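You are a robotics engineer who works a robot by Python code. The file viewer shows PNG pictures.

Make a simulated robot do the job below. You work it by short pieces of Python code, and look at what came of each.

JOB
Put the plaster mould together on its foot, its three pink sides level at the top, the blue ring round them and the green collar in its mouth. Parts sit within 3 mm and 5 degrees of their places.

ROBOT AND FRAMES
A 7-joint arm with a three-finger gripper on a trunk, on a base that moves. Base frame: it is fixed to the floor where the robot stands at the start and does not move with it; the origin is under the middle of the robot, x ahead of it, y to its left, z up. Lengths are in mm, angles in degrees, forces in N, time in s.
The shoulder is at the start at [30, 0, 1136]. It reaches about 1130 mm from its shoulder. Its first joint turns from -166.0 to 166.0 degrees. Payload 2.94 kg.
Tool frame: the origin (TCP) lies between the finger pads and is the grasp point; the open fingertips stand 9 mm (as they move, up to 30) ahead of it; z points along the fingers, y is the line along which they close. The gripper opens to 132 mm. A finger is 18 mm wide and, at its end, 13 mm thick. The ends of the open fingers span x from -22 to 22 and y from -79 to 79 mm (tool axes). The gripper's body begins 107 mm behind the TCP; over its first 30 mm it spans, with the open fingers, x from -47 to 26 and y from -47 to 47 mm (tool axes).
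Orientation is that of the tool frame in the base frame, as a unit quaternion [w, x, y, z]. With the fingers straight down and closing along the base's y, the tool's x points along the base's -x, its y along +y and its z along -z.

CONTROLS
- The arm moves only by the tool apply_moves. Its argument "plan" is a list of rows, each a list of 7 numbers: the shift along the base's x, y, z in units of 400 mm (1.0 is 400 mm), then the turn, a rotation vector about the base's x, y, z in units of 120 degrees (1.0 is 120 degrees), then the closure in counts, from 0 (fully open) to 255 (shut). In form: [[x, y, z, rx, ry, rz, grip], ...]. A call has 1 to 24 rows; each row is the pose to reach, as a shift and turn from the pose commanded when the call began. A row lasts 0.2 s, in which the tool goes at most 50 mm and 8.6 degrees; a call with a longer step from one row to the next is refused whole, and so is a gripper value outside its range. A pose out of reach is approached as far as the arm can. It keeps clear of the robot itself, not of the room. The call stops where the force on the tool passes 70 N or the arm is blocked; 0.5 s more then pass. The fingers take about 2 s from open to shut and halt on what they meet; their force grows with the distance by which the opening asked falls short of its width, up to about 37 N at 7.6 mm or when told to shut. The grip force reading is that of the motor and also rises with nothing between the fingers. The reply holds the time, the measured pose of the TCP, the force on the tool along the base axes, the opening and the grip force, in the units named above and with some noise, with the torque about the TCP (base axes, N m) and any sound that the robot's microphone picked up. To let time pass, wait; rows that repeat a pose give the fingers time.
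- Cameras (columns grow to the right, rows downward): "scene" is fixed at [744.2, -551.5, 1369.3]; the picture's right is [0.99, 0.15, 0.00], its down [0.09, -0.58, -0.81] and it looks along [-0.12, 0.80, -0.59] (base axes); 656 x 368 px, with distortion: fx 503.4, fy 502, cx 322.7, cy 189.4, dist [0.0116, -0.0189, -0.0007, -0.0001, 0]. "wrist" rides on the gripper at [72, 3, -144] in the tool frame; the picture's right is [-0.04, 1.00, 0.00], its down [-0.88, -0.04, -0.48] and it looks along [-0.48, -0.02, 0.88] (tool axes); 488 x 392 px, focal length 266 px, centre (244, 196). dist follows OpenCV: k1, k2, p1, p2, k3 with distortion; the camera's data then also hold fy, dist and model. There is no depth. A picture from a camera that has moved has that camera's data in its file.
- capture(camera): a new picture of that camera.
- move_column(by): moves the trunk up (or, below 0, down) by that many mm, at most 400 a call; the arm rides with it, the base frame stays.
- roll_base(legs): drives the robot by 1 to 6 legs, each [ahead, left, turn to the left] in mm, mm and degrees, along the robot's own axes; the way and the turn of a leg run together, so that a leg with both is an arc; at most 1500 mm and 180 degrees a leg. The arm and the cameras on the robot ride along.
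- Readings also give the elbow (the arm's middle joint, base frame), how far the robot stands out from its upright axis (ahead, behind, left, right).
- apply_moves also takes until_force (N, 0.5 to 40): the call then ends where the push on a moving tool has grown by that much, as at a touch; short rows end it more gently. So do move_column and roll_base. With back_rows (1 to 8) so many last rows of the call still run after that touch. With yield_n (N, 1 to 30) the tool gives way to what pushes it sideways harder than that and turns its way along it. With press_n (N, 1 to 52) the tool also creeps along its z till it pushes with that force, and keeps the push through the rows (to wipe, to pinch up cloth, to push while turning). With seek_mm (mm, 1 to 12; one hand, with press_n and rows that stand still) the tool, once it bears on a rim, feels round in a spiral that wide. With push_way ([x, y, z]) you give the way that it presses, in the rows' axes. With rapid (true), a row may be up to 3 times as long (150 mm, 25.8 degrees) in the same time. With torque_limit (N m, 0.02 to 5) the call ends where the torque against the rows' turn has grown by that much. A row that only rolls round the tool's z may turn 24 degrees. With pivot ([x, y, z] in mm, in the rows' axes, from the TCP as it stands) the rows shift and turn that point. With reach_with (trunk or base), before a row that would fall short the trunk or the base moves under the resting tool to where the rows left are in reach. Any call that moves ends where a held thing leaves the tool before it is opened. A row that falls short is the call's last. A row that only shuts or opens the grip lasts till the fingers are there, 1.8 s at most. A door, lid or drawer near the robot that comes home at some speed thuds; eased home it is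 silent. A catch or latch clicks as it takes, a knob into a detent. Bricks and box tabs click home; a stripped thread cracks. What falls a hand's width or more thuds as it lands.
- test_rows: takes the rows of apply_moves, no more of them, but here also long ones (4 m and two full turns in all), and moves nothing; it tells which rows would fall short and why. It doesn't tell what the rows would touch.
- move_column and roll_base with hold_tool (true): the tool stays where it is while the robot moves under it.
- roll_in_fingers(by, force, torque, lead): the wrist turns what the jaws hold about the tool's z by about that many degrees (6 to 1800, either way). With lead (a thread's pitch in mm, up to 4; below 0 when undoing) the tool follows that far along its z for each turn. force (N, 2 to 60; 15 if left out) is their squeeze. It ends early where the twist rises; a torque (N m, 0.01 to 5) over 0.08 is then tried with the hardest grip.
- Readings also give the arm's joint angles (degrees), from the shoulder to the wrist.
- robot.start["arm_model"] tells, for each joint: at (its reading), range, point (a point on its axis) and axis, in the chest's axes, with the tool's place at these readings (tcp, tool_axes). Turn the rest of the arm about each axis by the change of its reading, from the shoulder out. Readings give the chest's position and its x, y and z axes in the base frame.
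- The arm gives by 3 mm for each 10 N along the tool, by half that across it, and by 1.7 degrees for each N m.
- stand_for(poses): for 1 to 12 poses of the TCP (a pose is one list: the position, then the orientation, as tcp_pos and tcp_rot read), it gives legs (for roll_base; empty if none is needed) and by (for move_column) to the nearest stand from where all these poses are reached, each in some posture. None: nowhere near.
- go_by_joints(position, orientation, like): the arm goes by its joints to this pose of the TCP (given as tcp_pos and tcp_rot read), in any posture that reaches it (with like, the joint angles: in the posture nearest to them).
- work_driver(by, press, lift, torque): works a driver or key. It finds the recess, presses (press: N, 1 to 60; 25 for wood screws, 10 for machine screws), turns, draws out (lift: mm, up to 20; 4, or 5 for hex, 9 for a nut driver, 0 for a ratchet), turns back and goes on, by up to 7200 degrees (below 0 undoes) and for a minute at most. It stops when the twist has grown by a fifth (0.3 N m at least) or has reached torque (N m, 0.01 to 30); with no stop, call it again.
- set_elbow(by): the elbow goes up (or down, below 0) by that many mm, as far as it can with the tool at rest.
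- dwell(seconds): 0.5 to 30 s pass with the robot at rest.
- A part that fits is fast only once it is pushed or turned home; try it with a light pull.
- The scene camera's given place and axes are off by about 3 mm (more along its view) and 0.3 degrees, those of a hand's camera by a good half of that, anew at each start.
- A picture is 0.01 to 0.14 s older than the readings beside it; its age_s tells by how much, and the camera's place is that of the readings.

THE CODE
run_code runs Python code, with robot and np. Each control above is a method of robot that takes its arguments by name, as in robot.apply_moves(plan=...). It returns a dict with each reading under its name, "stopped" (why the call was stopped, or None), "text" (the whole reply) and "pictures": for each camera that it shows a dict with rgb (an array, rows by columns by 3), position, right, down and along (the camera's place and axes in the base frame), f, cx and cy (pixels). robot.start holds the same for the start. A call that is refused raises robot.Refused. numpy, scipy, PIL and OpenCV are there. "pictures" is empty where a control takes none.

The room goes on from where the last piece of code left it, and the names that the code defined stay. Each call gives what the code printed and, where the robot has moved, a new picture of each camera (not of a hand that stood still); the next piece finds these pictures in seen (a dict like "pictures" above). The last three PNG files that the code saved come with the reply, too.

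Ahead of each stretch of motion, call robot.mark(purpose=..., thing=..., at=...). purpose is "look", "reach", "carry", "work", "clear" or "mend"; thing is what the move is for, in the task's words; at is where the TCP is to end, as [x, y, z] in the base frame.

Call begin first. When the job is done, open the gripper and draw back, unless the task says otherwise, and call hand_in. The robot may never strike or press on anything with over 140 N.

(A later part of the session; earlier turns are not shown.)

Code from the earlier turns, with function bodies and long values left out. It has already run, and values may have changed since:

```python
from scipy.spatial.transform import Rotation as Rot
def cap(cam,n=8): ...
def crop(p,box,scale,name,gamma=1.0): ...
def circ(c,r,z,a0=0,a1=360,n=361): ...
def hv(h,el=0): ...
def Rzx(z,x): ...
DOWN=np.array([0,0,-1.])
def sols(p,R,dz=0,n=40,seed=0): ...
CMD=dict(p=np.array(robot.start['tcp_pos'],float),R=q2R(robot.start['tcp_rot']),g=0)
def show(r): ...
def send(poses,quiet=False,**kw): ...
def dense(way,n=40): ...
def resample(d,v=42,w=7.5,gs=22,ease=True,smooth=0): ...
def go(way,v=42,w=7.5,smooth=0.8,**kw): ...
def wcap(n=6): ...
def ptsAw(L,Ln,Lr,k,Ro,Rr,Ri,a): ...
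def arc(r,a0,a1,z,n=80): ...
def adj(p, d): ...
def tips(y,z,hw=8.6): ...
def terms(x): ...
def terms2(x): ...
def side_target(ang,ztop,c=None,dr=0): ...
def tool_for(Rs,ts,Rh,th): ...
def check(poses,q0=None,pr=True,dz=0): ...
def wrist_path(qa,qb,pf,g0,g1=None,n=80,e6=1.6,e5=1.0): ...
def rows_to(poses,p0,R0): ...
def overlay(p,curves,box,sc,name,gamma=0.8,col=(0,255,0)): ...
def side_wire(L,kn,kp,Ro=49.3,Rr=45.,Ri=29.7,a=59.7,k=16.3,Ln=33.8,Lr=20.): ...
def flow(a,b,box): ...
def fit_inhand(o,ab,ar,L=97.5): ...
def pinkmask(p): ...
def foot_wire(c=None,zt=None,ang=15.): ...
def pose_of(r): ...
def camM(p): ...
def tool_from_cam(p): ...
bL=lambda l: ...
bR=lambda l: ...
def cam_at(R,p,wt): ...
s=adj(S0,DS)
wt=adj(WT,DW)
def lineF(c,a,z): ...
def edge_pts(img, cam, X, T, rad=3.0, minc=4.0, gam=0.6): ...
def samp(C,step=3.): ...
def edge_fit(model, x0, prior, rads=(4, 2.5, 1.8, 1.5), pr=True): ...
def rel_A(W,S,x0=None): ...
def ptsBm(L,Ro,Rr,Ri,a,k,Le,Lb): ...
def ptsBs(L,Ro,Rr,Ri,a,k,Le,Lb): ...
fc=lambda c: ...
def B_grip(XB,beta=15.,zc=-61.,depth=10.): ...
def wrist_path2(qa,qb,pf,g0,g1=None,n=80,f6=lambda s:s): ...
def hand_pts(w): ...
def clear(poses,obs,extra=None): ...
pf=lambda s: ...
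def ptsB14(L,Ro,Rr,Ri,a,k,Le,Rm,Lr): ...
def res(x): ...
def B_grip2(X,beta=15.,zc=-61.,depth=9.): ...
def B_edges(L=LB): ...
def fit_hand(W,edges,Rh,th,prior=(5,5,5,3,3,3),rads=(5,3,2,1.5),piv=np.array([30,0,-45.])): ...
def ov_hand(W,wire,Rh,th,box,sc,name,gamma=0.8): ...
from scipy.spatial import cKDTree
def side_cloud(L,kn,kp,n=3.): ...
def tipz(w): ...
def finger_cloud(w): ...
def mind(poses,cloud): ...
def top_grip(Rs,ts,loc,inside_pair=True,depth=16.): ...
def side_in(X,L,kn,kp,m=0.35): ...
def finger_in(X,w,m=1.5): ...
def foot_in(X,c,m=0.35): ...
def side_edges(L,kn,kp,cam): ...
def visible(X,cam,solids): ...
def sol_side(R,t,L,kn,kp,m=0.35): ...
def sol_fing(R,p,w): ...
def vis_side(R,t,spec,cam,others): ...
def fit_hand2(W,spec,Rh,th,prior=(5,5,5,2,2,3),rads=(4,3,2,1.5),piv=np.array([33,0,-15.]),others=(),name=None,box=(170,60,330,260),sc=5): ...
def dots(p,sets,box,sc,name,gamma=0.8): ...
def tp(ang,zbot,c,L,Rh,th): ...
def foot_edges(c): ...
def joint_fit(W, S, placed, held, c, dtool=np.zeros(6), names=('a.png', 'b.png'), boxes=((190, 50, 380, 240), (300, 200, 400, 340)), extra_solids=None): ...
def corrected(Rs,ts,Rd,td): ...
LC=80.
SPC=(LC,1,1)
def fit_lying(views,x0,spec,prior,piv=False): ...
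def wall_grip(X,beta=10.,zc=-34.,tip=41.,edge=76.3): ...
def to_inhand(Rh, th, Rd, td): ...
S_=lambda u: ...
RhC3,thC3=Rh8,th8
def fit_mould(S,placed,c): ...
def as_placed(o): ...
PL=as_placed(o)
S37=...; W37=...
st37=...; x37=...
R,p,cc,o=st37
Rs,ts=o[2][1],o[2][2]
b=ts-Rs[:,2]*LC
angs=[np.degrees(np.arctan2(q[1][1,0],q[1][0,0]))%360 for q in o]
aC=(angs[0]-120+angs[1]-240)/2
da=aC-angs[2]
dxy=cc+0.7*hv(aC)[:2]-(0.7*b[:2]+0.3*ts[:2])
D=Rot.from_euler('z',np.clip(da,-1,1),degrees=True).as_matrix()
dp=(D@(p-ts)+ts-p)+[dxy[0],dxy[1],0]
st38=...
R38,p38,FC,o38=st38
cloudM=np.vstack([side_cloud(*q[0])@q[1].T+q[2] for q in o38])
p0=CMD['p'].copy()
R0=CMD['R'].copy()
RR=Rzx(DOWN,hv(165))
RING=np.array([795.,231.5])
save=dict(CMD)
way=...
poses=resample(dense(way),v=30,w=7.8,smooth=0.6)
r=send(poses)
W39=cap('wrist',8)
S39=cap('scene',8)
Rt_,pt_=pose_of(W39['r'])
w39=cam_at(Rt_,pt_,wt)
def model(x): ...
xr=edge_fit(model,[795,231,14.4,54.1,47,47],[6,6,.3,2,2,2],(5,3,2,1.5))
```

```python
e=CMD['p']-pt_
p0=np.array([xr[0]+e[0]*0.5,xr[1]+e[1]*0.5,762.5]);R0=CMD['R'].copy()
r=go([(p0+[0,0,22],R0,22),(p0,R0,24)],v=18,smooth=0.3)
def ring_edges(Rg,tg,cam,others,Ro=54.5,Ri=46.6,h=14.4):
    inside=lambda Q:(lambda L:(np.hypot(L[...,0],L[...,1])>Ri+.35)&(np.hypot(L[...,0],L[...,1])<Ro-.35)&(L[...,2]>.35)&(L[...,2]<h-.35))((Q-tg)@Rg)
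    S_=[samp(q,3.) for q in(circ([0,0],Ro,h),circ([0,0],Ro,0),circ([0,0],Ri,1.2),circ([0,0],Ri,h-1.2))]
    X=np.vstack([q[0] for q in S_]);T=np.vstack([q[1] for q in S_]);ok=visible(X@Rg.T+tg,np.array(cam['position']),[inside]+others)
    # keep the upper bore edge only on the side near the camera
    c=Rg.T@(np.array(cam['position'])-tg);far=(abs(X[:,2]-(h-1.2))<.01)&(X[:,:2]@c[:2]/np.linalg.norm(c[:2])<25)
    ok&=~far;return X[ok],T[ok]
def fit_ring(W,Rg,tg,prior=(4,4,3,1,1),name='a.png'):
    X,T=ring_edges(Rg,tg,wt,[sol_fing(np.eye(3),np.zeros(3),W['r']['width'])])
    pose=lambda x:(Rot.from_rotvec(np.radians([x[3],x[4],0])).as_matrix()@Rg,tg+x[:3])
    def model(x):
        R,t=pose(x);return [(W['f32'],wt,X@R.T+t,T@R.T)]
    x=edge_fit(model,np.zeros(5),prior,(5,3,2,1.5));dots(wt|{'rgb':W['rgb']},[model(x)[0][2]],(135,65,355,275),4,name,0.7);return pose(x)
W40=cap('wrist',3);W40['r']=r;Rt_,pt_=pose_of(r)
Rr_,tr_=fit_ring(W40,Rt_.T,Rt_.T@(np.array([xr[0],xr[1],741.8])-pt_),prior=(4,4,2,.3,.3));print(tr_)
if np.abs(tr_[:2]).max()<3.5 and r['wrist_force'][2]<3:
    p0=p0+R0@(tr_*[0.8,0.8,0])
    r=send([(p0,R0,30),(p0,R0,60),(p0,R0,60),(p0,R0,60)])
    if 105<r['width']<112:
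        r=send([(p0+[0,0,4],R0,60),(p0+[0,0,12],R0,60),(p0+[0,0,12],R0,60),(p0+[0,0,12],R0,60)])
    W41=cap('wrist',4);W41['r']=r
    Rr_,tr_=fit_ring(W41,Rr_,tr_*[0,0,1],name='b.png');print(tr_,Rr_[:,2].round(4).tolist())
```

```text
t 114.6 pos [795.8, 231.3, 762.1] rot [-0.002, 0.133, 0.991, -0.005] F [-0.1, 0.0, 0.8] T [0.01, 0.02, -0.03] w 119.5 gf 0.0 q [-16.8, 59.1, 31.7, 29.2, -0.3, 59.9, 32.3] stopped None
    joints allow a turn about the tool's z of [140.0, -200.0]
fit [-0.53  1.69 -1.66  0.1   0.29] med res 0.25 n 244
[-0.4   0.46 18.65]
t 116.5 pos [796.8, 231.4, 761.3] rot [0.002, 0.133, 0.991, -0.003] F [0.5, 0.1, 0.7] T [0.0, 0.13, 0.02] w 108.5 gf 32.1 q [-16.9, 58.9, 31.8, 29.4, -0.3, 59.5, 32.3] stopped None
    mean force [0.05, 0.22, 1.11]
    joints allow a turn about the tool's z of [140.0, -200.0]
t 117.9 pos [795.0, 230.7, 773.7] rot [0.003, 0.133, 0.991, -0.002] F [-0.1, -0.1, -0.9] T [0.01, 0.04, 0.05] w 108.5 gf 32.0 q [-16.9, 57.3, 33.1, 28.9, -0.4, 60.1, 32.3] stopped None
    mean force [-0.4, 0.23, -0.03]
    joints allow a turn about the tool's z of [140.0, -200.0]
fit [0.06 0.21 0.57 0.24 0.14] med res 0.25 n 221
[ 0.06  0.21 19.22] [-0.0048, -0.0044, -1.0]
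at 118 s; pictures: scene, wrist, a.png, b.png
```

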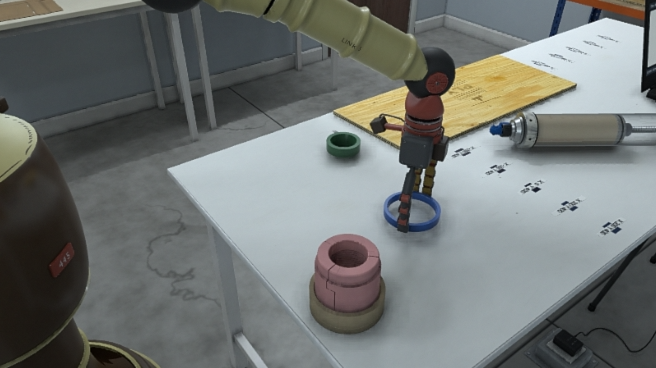

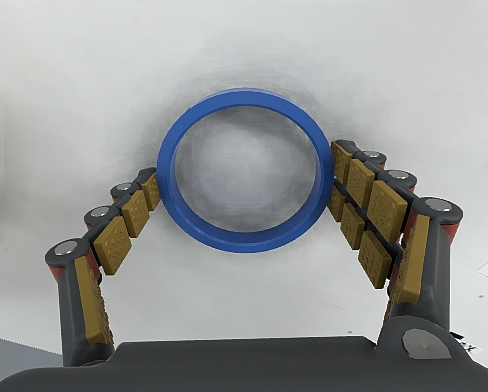

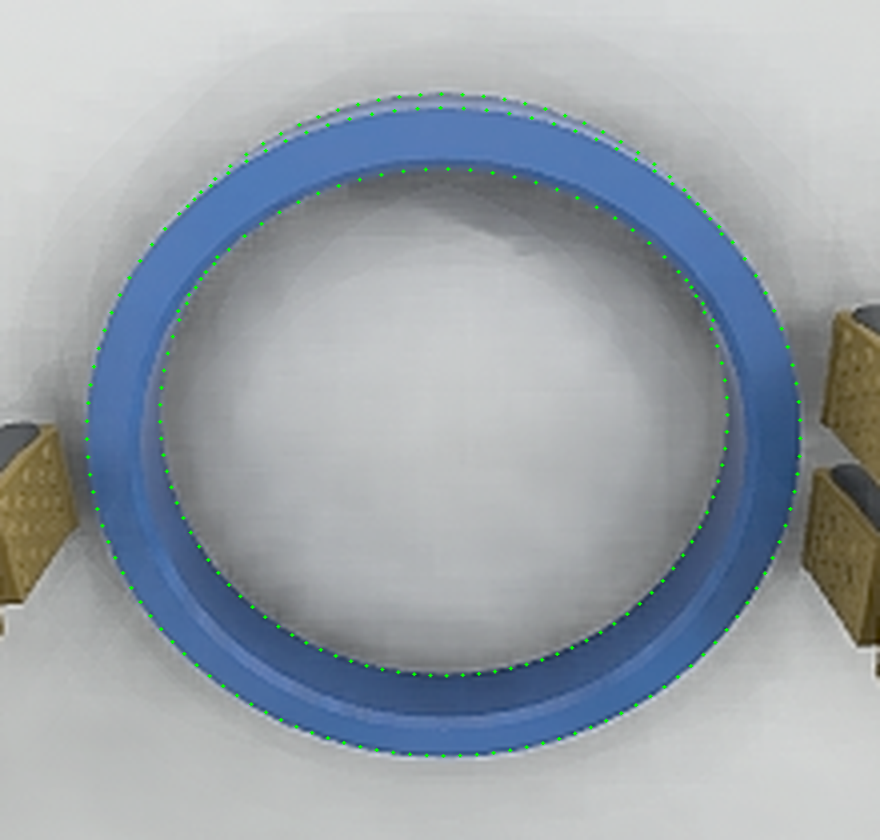

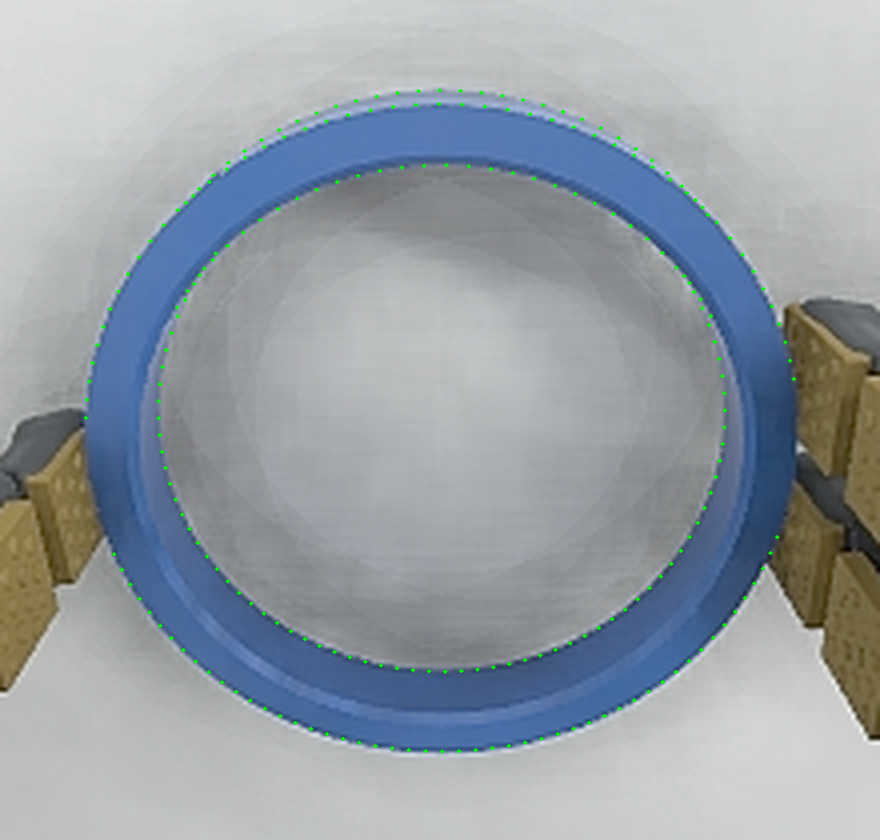

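```python
RhR,thR=Rr_,tr_
MC=np.mean([q[2][:2] for q in o38],0);ZTOP=np.mean([q[2][2] for q in o38]);print(MC,ZTOP)
R0=CMD['R'].copy();tgt=np.array([MC[0]-1.0,MC[1]-0.4,ZTOP+7+19.2+0.8])-R0@(thR*[1,1,0])
pc=CMD['p'].copy()
way=[(pc+[-4,-10,40],R0,60),(np.array([752,128,886.]),R0,60),(tgt+[8,20,18],R0,60),(tgt,R0,60)]
poses=resample(dense(way),v=30,smooth=0.8)
cR=np.vstack([circ([0,0],r_,0,n=60) for r_ in(47,54.5)])@RhR.T+thR;TM=cKDTree(cloudM)
dm=[round(TM.query(cR@R.T+p)[0].min()) for p,R,g in poses];print(dm)
if min(dm[:-2])>12:
    robot.mark(purpose='carry',thing='blue ring',at=[float(tgt[0]),float(tgt[1]),float(ZTOP-19.7+19.2)])
    r=send(poses)
    W42=cap('wrist',8);W42['r']=r;S42=cap('scene',8)
    crop(W42,(135,55,355,275),4,'a.png',0.8);crop(S42,(295,205,400,340),8,'b.png',0.7)
```

```text
[697.15  -4.44] 854.141402612112
[147, 135, 115, 91, 69, 48, 26, 17, 20, 23, 17, 7]
t 120.7 pos [695.2, -5.0, 880.3] rot [0.001, 0.133, 0.991, -0.003] F [-0.3, 0.3, -0.7] T [0.02, 0.01, -0.04] w 108.5 gf 31.7 q [0.4, 22.1, 49.2, 57.0, -0.3, 51.4, 15.1] stopped None
    joints allow a turn about the tool's z of [150.0, -180.0]
at 121 s; pictures: scene, wrist, a.png, b.png
```

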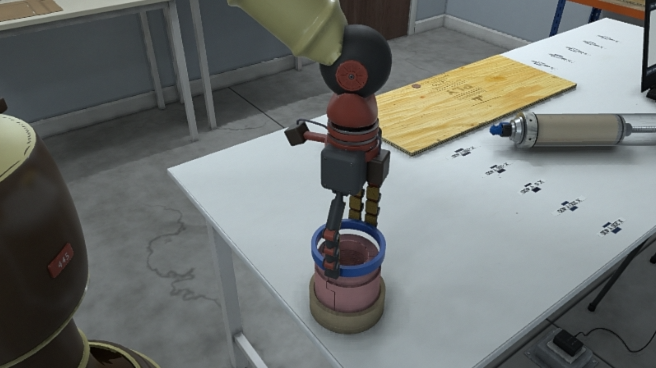

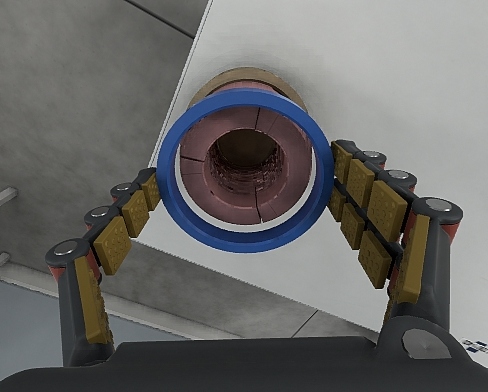

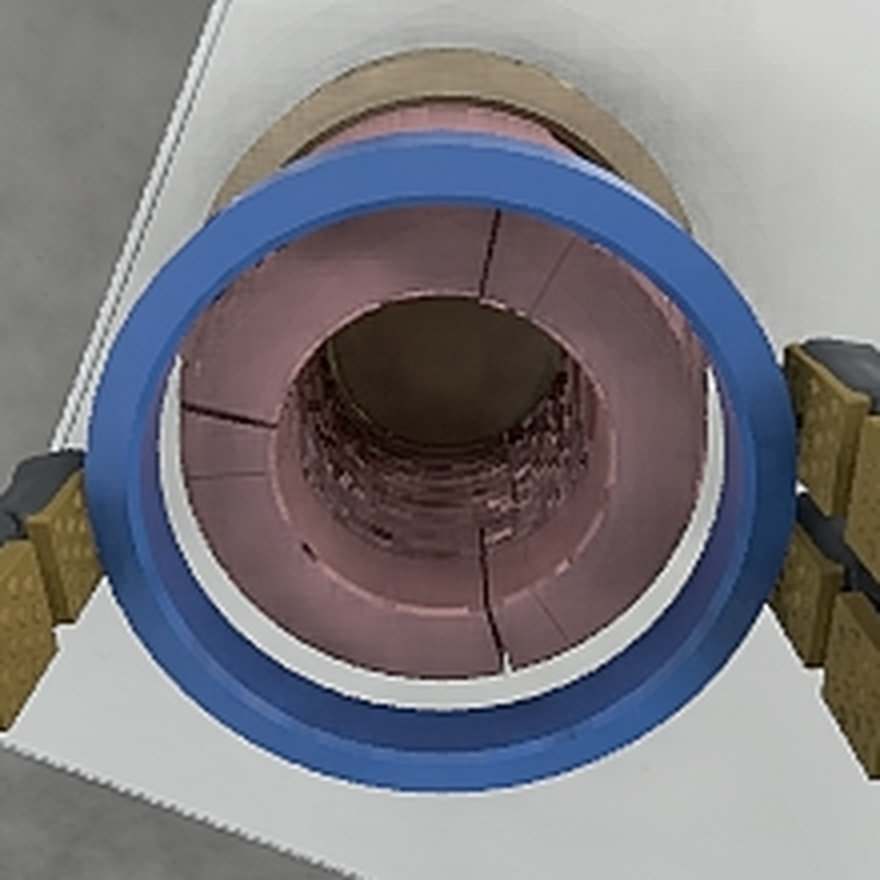

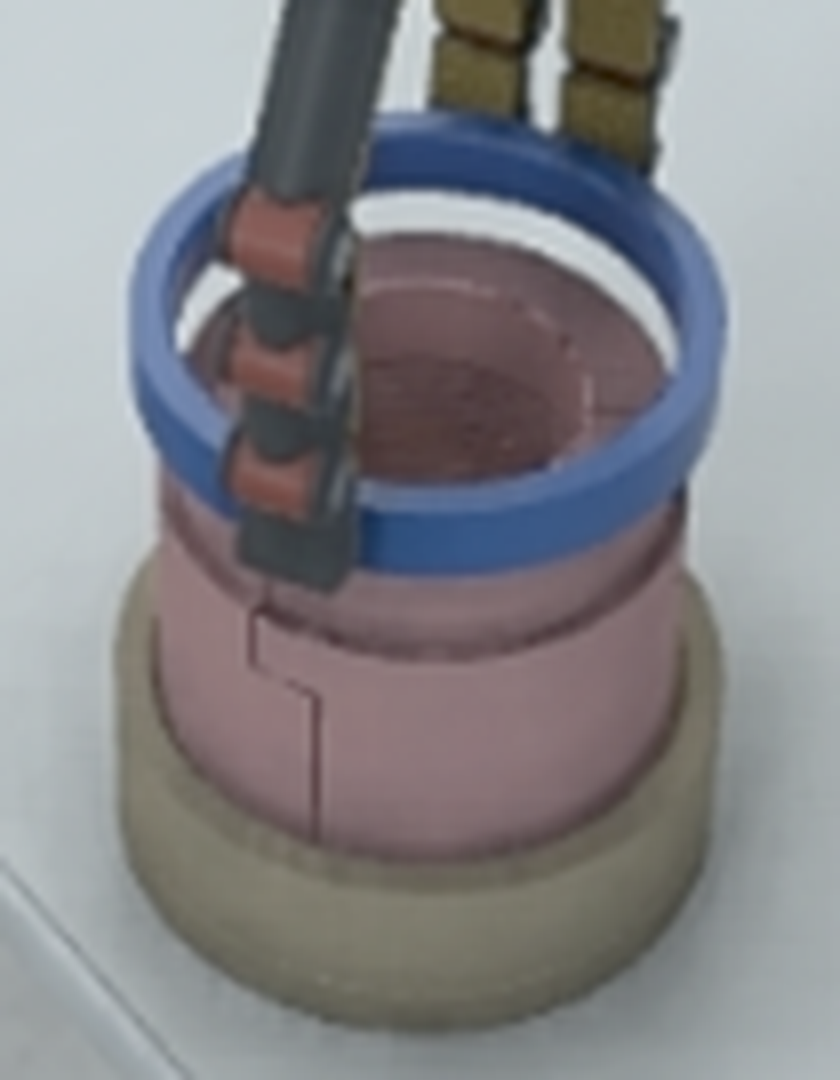

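```python
def sol_ring(Rg,tg,Ro=54.5,Ri=46.6,h=14.4,m=-0.8):
    return lambda Q:(lambda L:(np.hypot(L[...,0],L[...,1])>Ri+m)&(np.hypot(L[...,0],L[...,1])<Ro-m)&(L[...,2]>m)&(L[...,2]<h-m))((Q-tg)@Rg)
def ring_vs_mould(W,S,o,cc,Rh,th,x0):
    R0_,p0_=pose_of(W['r']);w=W['r']['width']
    def state(x):
        R=Rot.from_rotvec(np.radians(x[3:6])).as_matrix()@R0_;p=p0_+x[:3];d=np.array([x[6],x[7],0])
        Rq=Rot.from_rotvec(np.radians([x[8],x[9],0])).as_matrix()@Rh
        return R,p,d,R@Rq,R@(th+x[10:13])+p
    x=np.concatenate([x0,np.zeros(7)])
    for it in range(2):
        R,p,d,Rg,tg=state(x);cams=[cam_at(R,p,wt),s];E=[]
        for cam in cams:
            base=[sol_fing(R,p,w),lambda Q:foot_in(Q-d,cc)];sides=[sol_side(q[1],q[2]+d,*q[0],m=-0.6) for q in o];XX=[];TT=[]
            for j,(spec,Rs,ts) in enumerate(o):
                X,T=vis_side(Rs,ts+d,spec,cam,base+[sol_ring(Rg,tg)]+sides[:j]+sides[j+1:]);XX.append(X@Rs.T+ts);TT.append(T@Rs.T)
            X,T=foot_edges(cc);ok=visible(X+d,np.array(cam['position']),base+sides+[sol_ring(Rg,tg)]);XX.append(X[ok]);TT.append(T[ok])
            E.append((np.vstack(XX),np.vstack(TT))+ring_edges(Rg,tg,cam,base+sides))
        def model(x):
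            R,p,d,Rg,tg=state(x);out=[]
            for im,cam,(X,T,Xr,Tr) in zip((W,S),[cam_at(R,p,wt),s],E): out+=[(im['f32'],cam,X+d,T),(im['f32'],cam,Xr@Rg.T+tg,Tr@Rg.T)]
            return out
        x=edge_fit(model,x,[5,5,5,.25,.25,.25,2,2,1,1,.7,.7,.7],(3,2,1.5) if it==0 else(2,1.3),pr=it==1)
    M=model(x);R,p,d,Rg,tg=state(x)
    dots(M[0][1]|{'rgb':W['rgb']},[M[0][2],M[1][2]],(135,55,355,275),4,'a.png',0.7);dots(s|{'rgb':S['rgb']},[M[2][2],M[3][2]],(295,205,400,340),8,'b.png',0.7)
    mc=np.mean([q[2] for q in o],0)+d;print('ring bottom - mould top',tg-mc,'ring up',Rg[:,2].round(4).tolist(),'mould shift',d)
    return x,tg-mc,Rg,d
x42,off42,Rg42,d42=ring_vs_mould(W42,S42,o38,FC,RhR,thR,np.array([1,0.4,-0.8,0,0,0]))
```

```text
fit [ 1.13  0.31  0.43 -0.03 -0.22  0.22 -0.22 -0.12  0.05  0.03  0.   -0.   -0.02] med res 0.25 n 1348
ring bottom - mould top [-0.52 -0.04  7.39] ring up [-0.0007, 0.0019, 1.0] mould shift [-0.22 -0.12  0.  ]
at 121 s; pictures: a.png, b.png
```

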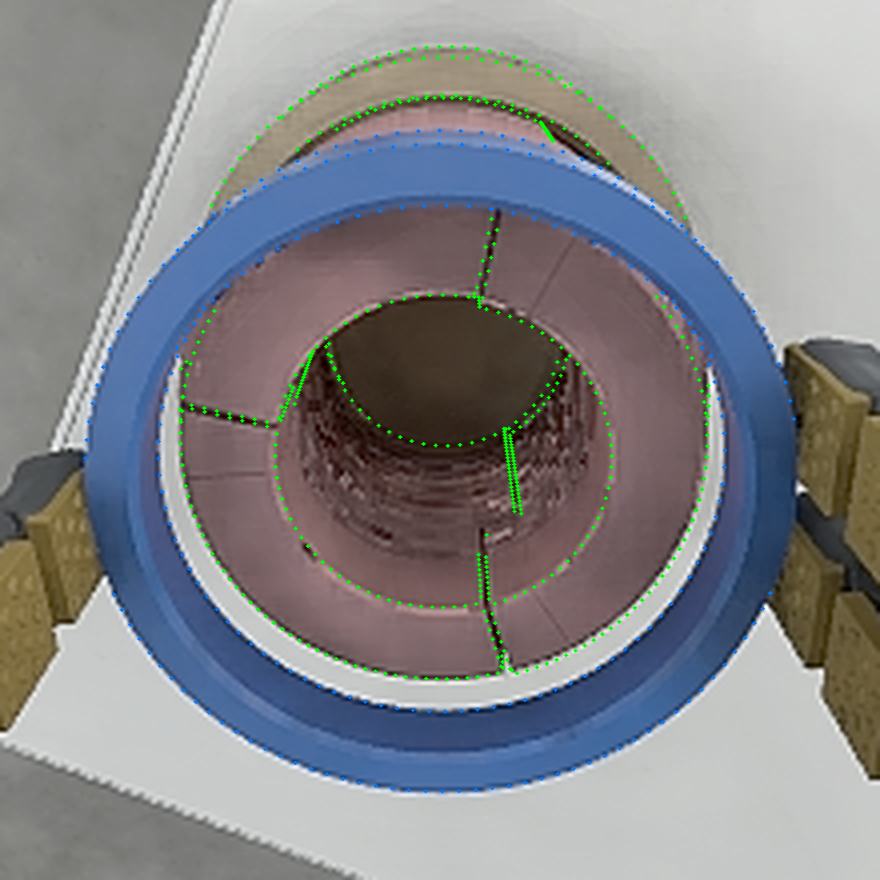

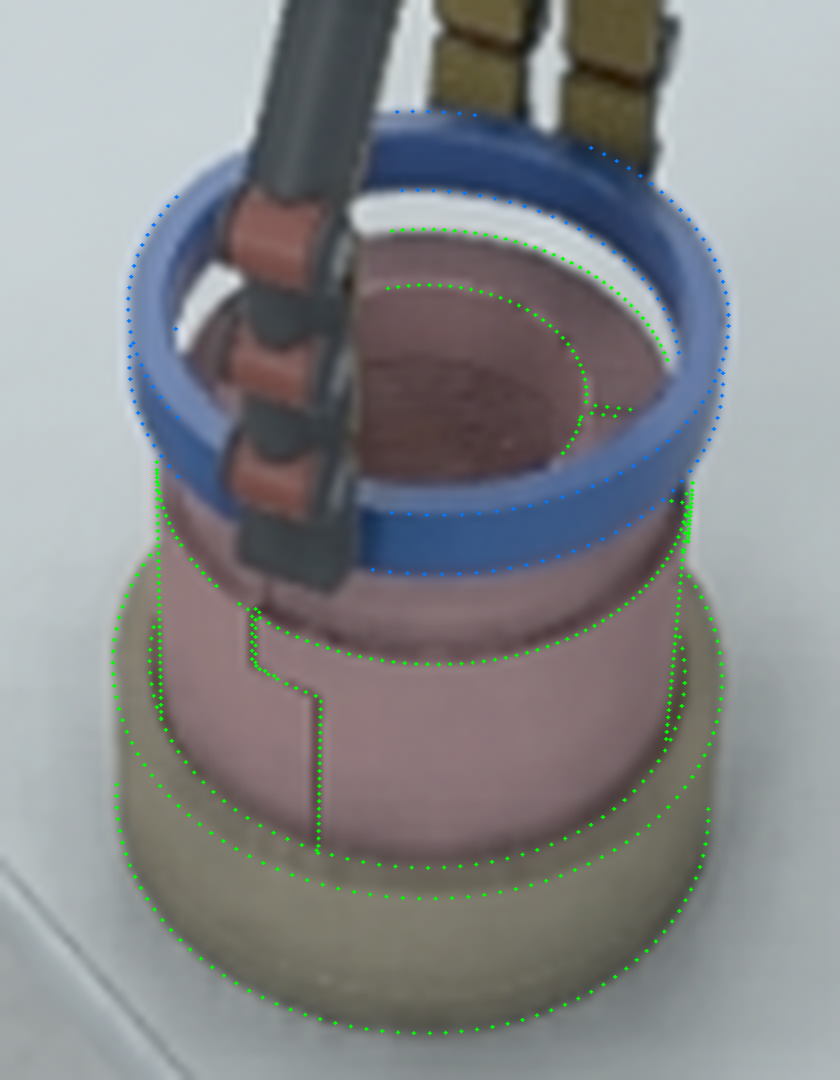

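```python
p0=CMD['p'].copy();R0=CMD['R'].copy()
r=send([(p0+[0,0,-z],R0,60) for z in(3,6,8,10,13,16,19,22,25,27,29,31,33)],until_force=5)
W43=cap('wrist',6);W43['r']=r;S43=cap('scene',6)
x43,off43,Rg43,d43=ring_vs_mould(W43,S43,o38,FC,RhR,thR,x42[:6])
```

```text
t 123.7 pos [696.5, -4.7, 854.1] rot [0.001, 0.133, 0.991, -0.003] F [-0.3, -0.8, -0.2] T [-0.01, -0.02, 0.01] w 108.5 gf 31.6 q [0.3, 24.1, 49.8, 56.5, -0.4, 49.3, 15.2] stopped stopped in row 13: the force on the tool changed by as much as was asked; the commanded pose now lies on the row's line, as far along as the tool got
    joints allow a turn about the tool's z of [150.0, -180.0]
    stopped in row 13 the force on the tool changed by as much as was asked; the commanded pose now lies on the row's line, as far along as the tool got
fit [ 0.26  0.03  1.07  0.04  0.25  0.35 -0.47  0.01 -0.02 -0.07 -0.   -0.04 -0.22] med res 0.26 n 1183
ring bottom - mould top [  0.    -0.17 -17.97] ring up [0.0053, 0.0, 1.0] mould shift [-0.47  0.01  0.  ]
at 124 s; pictures: scene, wrist, a.png, b.png
```

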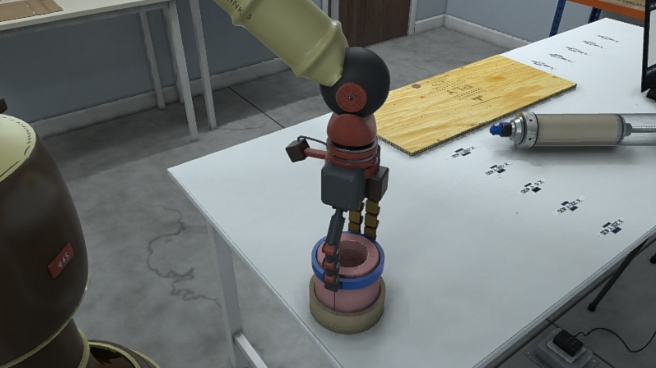

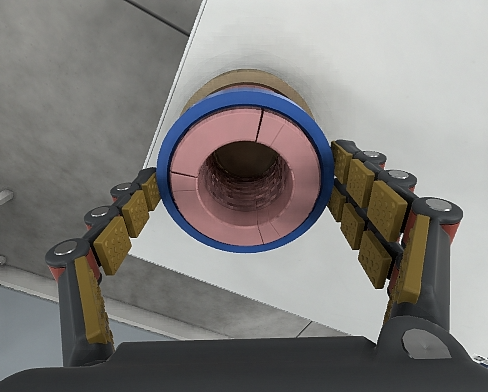

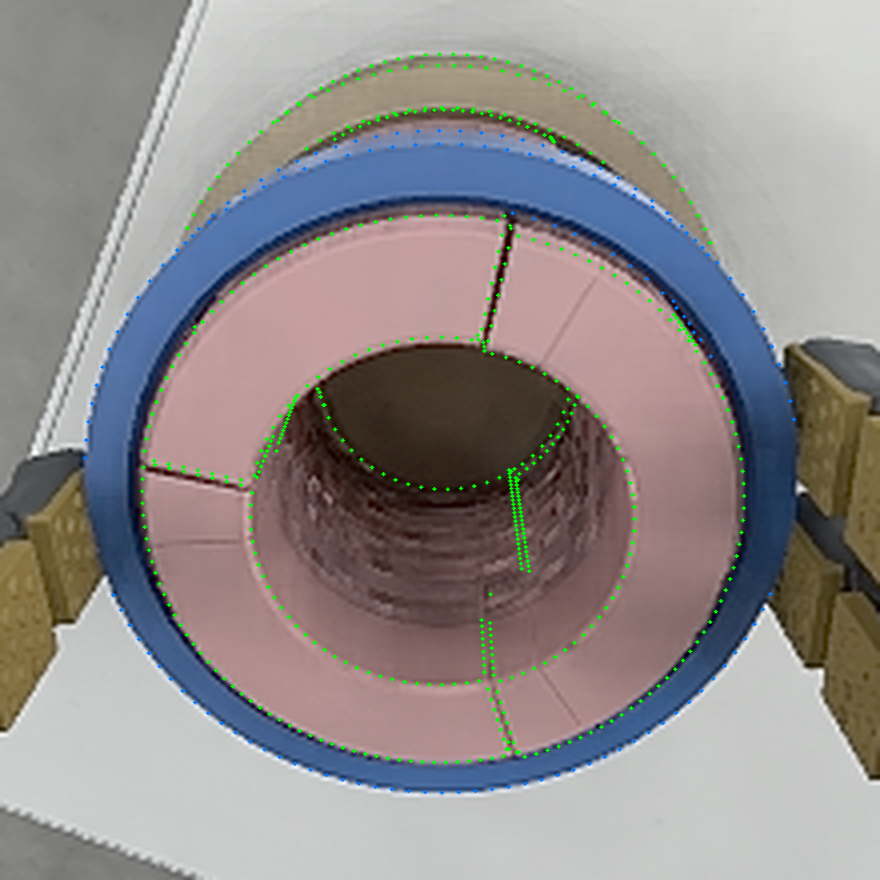

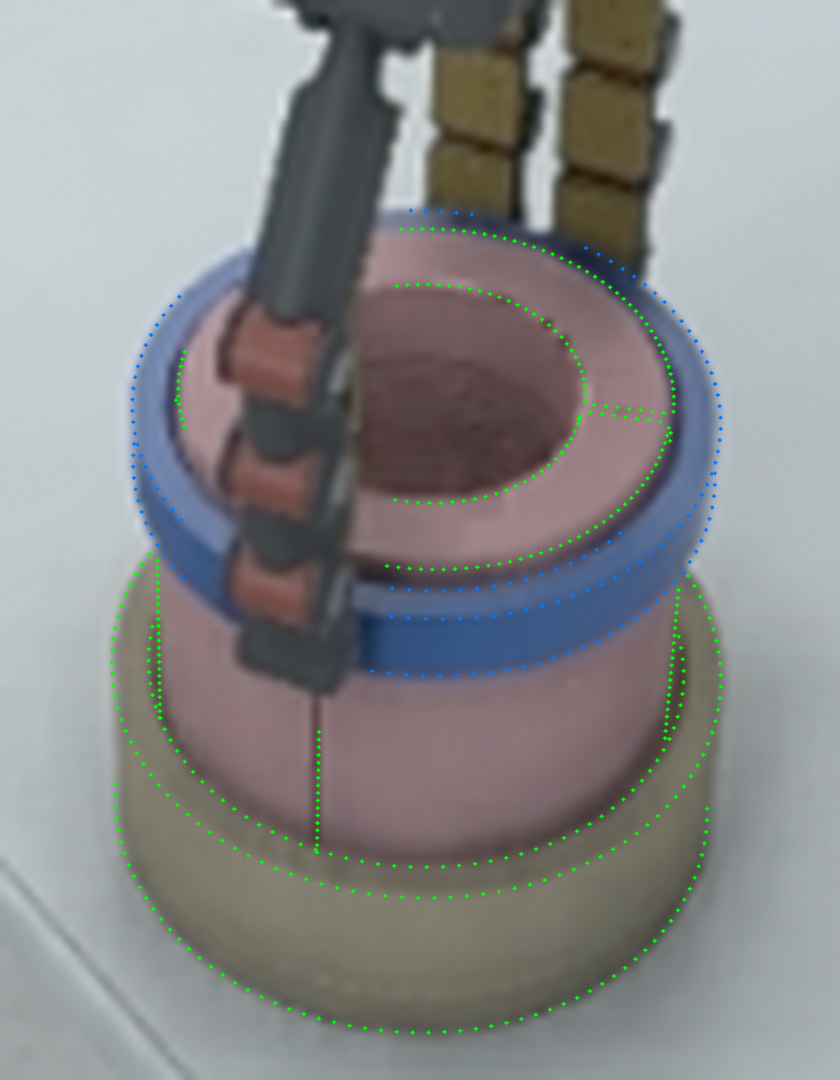

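```python
p0=CMD['p'].copy();R0=CMD['R'].copy()
COL=np.array([633.7,457.1]);RK=Rzx(DOWN,hv(180))
robot.mark(purpose='clear',thing='blue ring',at=[float(v) for v in p0+[0,0,35]])
r=send([(p0,R0,22)])
way=[(p0+[0,0,34],R0,22),(p0+[-6,50,44],R0,26),(np.array([640,405,868.]),RK,62),(np.array([COL[0],COL[1],828.]),RK,66)]
poses=resample(dense(way),v=36,w=7.8,smooth=0.55);dm=mind(poses,cloudM);print(dm)
qs=check(poses,pr=False);print(qs[-1])
robot.mark(purpose='reach',thing='green collar',at=[float(COL[0]),float(COL[1]),781])
r=send(poses)
W44=cap('wrist',8);W44['r']=r;S44=cap('scene',10)
crop(W44,(160,70,330,240),5,'a.png',0.7);crop(S44,(295,215,400,340),8,'b.png',0.7)
```

```text
t 124.6 pos [694.7, -5.4, 853.7] rot [0.0, 0.133, 0.991, -0.004] F [0.5, -0.6, -0.3] T [-0.01, 0.02, 0.02] w 121.0 gf 0.1 q [0.3, 24.1, 49.8, 56.5, -0.4, 49.3, 15.2] stopped None
    mean force [-0.13, -0.27, 0.35]
    joints allow a turn about the tool's z of [150.0, -180.0]
[ 14.  23.  28.  26.  23.  44.  76. 107. 140. 174. 207. 241. 275. 306. 333. 347.]
[-37.07  44.89  38.02  39.32  -0.    57.77  37.07]
t 128.8 pos [633.0, 458.4, 826.6] rot [-0.002, -0.003, 1.0, 0.002] F [-0.1, -0.1, 0.1] T [0.0, -0.01, 0.01] w 98.2 gf 0.0 q [-37.1, 43.7, 36.8, 42.9, 0.4, 56.3, 36.7] stopped None
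    joints allow a turn about the tool's z of [130.0, -210.0]
at 129 s; pictures: scene, wrist, a.png, b.png
```

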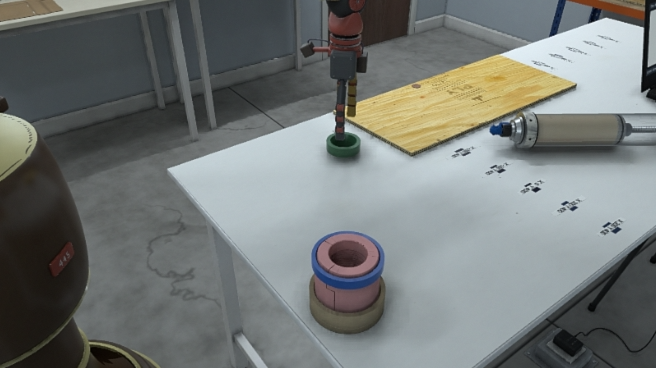

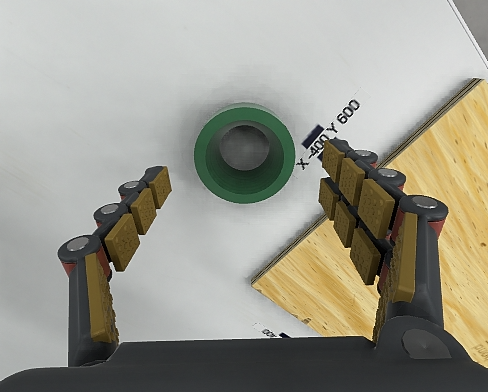

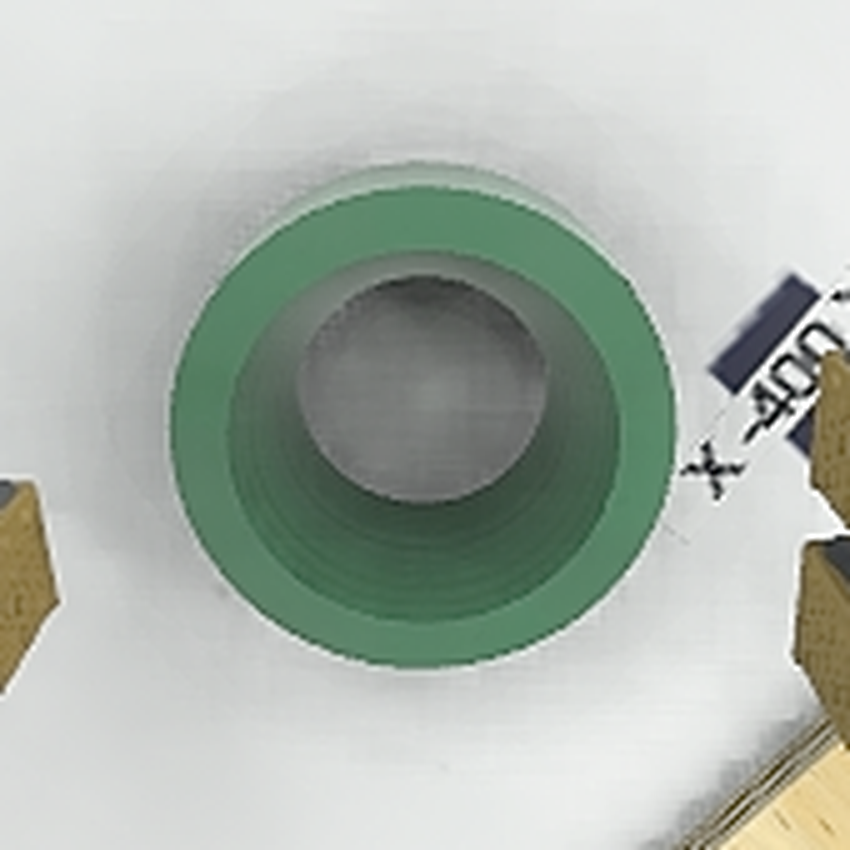

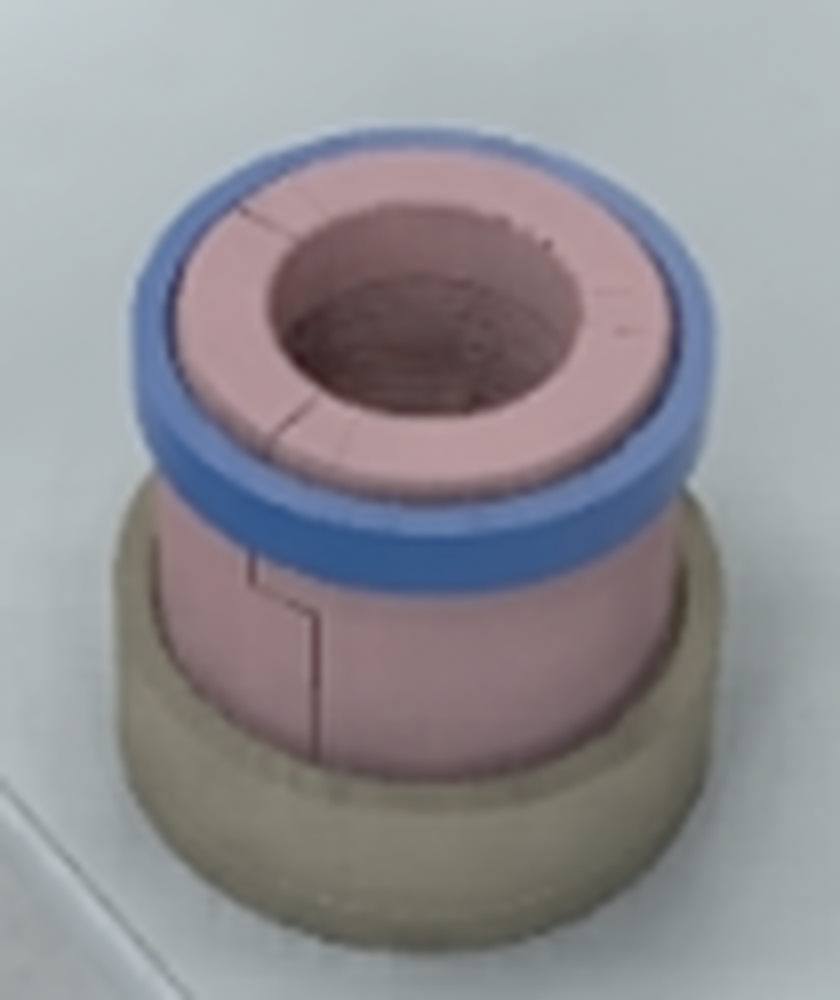

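```python
def sol_col(Rg,tg,m=0.35):
    # origin: centre of the top face, z up
    def f_(Q):
        L=(Q-tg)@Rg;r_=np.hypot(L[...,0],L[...,1]);z=L[...,2];ri=KD['Ri']+(KD['Rb']-KD['Ri'])*np.clip(-z/KD['H'],0,1)
        return (z<-m)&(z>-KD['H']+m)&(r_>ri+m)&(r_<np.where(z>-KD['h']+m,KD['Ro'],27.3)-m)
    return f_
KD=dict(Ro=39.5,Ri=30.6,Rb=22.5,H=31.,h=22.1)
def col_edges(Rg,tg,cam,others):
    S_=[samp(q,3.) for q in(circ([0,0],KD['Ro'],0),circ([0,0],KD['Ri'],0),circ([0,0],KD['Ro'],-KD['h']),circ([0,0],KD['Rb'],-KD['H']))]
    X=np.vstack([q[0] for q in S_]);T=np.vstack([q[1] for q in S_]);ok=visible(X@Rg.T+tg,np.array(cam['position']),[sol_col(Rg,tg)]+others);return X[ok],T[ok]
def fit_col(W,Rg,tg,prior=(4,4,3,1,1),name='a.png'):
    X,T=col_edges(Rg,tg,wt,[sol_fing(np.eye(3),np.zeros(3),W['r']['width'])])
    pose=lambda x:(Rot.from_rotvec(np.radians([x[3],x[4],0])).as_matrix()@Rg,tg+x[:3])
    def model(x):
        R,t=pose(x);return [(W['f32'],wt,X@R.T+t,T@R.T)]
    x=edge_fit(model,np.zeros(5),prior,(5,3,2,1.5));dots(wt|{'rgb':W['rgb']},[model(x)[0][2]],(150,75,340,265),4,name,0.7);return pose(x)
Rt_,pt_=pose_of(W44['r'])
Rk,tk=fit_col(W44,Rt_.T,Rt_.T@(np.array([COL[0],COL[1],773.])-pt_),prior=(5,5,3,.3,.3));print(tk,Rt_@tk+pt_)
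def check_ring(S,extra=[]):
    o=o38;mc=np.mean([q[2] for q in o],0);Rg=np.eye(3);tg=mc+[0,0,-19]
    sides=[sol_side(q[1],q[2],*q[0],m=-0.6) for q in o];Xr,Tr=ring_edges(Rg,tg,s,sides+extra);XX=[];TT=[]
    for j,(spec,Rs,ts) in enumerate(o):
        X,T=vis_side(Rs,ts,spec,s,[lambda Q:foot_in(Q,FC),sol_ring(Rg,tg)]+sides[:j]+sides[j+1:]+extra);XX.append(X@Rs.T+ts);TT.append(T@Rs.T)
    X,T=foot_edges(FC);ok=visible(X,np.array(s['position']),[lambda Q:foot_in(Q,FC)]+sides+[sol_ring(Rg,tg)]);XX.append(X[ok]);TT.append(T[ok]);XX=np.vstack(XX);TT=np.vstack(TT)
    def model(x):
        d=np.array([x[0],x[1],0]);R=Rot.from_rotvec(np.radians([x[5],x[6],0])).as_matrix()
        return [(S['f32'],s,XX+d,TT),(S['f32'],s,Xr@R.T+tg+d+x[2:5],Tr@R.T)]
    x=edge_fit(model,np.zeros(7),[3,3,.5,.3,4,2,2],(2.5,2,1.3));M=model(x)
    dots(s|{'rgb':S['rgb']},[M[0][2],M[1][2]],(295,205,400,340),8,'b.png',0.7);print('ring bottom below top',19-x[4],'tilt',x[5:]);return x
xq=check_ring(S44)
```

```text
fit [-0.77  1.21 -0.94  0.02  0.45] med res 0.1 n 213
[-1.68 -0.31 52.65] [634.47 458.31 773.95]
fit [-0.46  0.34 -0.38  0.02  0.85 -0.08 -0.02] med res 0.22 n 760
ring bottom below top 18.152478639760666 tilt [-0.08 -0.02]
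at 129 s; pictures: a.png, b.png
```

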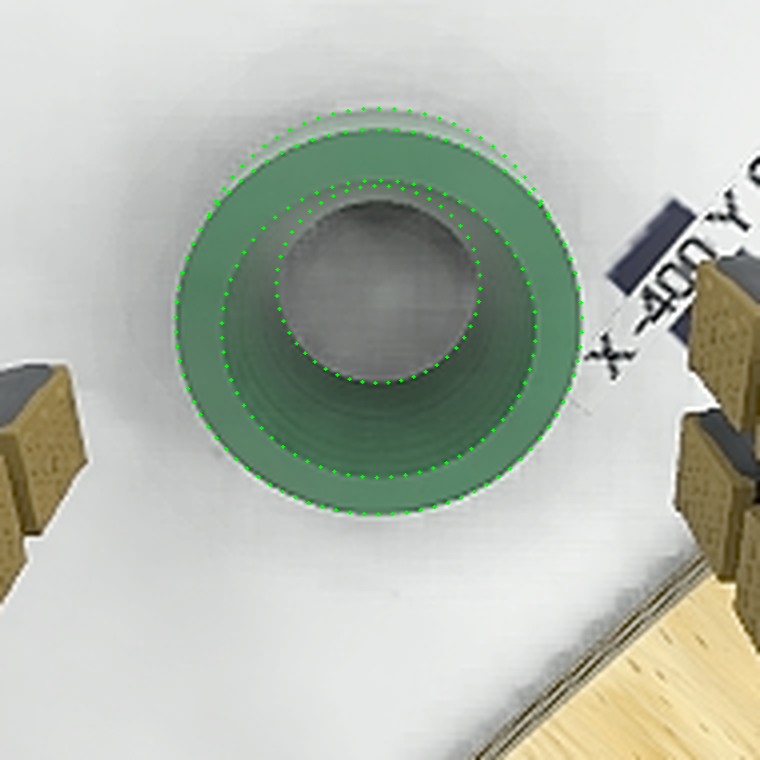

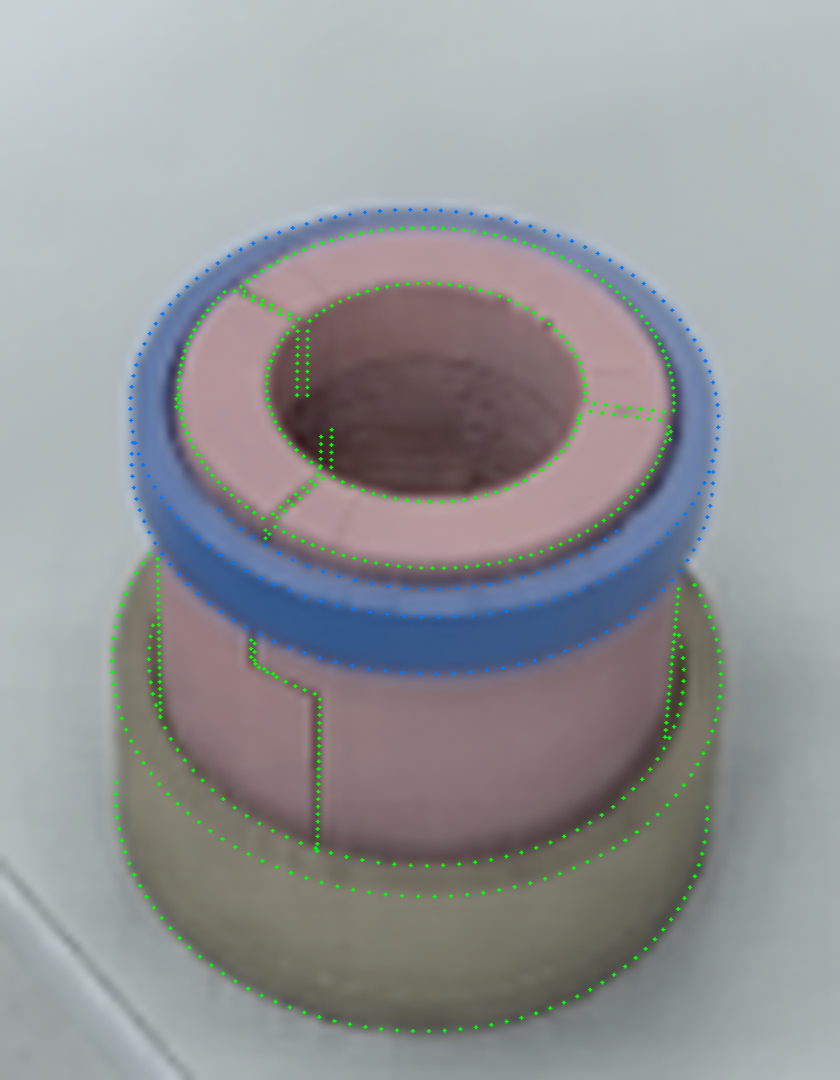

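```python
R0=CMD['R'].copy();p0=CMD['p']+R0@(tk-[0,0,7.5])
r=go([(p0+[0,0,20],R0,70),(p0,R0,74)],v=18,smooth=0.3)
W45=cap('wrist',3);W45['r']=r
Rk,tk=fit_col(W45,Rk,np.array([0,0,7.5]),prior=(4,4,3,.4,.4));print(tk)
if np.abs(tk[:2]).max()<3.5 and r['wrist_force'][2]<3:
    p0=p0+R0@((tk-[0,0,7.5])*[0.8,0.8,0.6])
    r=send([(p0,R0,82),(p0,R0,117),(p0,R0,117),(p0,R0,117)])
    if 76<r['width']<82:
        r=send([(p0+[0,0,4],R0,117),(p0+[0,0,12],R0,117),(p0+[0,0,12],R0,117),(p0+[0,0,12],R0,117)])
    W46=cap('wrist',4);W46['r']=r;S46=cap('scene',8)
    Rk,tk=fit_col(W46,Rk,np.array([0,0,7.5]),name='b.png');print(tk,Rk[:,2].round(4).tolist())
    crop(S46,(318,115,370,167),16,'c.png',0.7)
```

```text
t 130.6 pos [635.0, 458.4, 782.3] rot [-0.002, 0.0, 1.0, 0.004] F [1.1, -0.3, -0.8] T [0.0, 0.02, 0.03] w 93.4 gf 0.0 q [-36.9, 47.3, 38.2, 40.0, 0.6, 54.0, 36.4] stopped None
    joints allow a turn about the tool's z of [130.0, -210.0]
fit [0.28 0.58 1.18 0.1  0.01] med res 0.1 n 210
[0.28 0.58 8.68]
t 132.4 pos [634.0, 457.8, 781.5] rot [-0.001, -0.001, 1.0, 0.003] F [-0.5, 0.5, 0.6] T [0.05, 0.1, -0.05] w 79.2 gf 35.9 q [-37.0, 47.4, 38.3, 40.1, 0.4, 53.7, 36.7] stopped None
    mean force [-0.23, -0.08, 0.59]
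    joints allow a turn about the tool's z of [130.0, -210.0]
t 133.9 pos [633.9, 457.9, 792.9] rot [0.001, -0.001, 1.0, 0.002] F [0.3, 0.1, -0.8] T [0.01, 0.01, 0.01] w 79.2 gf 36.0 q [-37.1, 46.1, 38.3, 40.8, 0.3, 54.2, 36.8] stopped None
    mean force [0.07, -0.35, -1.21]
    joints allow a turn about the tool's z of [130.0, -210.0]
fit [-0.6   0.38 -0.29  0.09  0.09] med res 0.13 n 195
[-0.6   0.38  7.21] [-0.0055, 0.0079, -1.0]
at 134 s; pictures: scene, wrist, a.png, b.png, c.png
```

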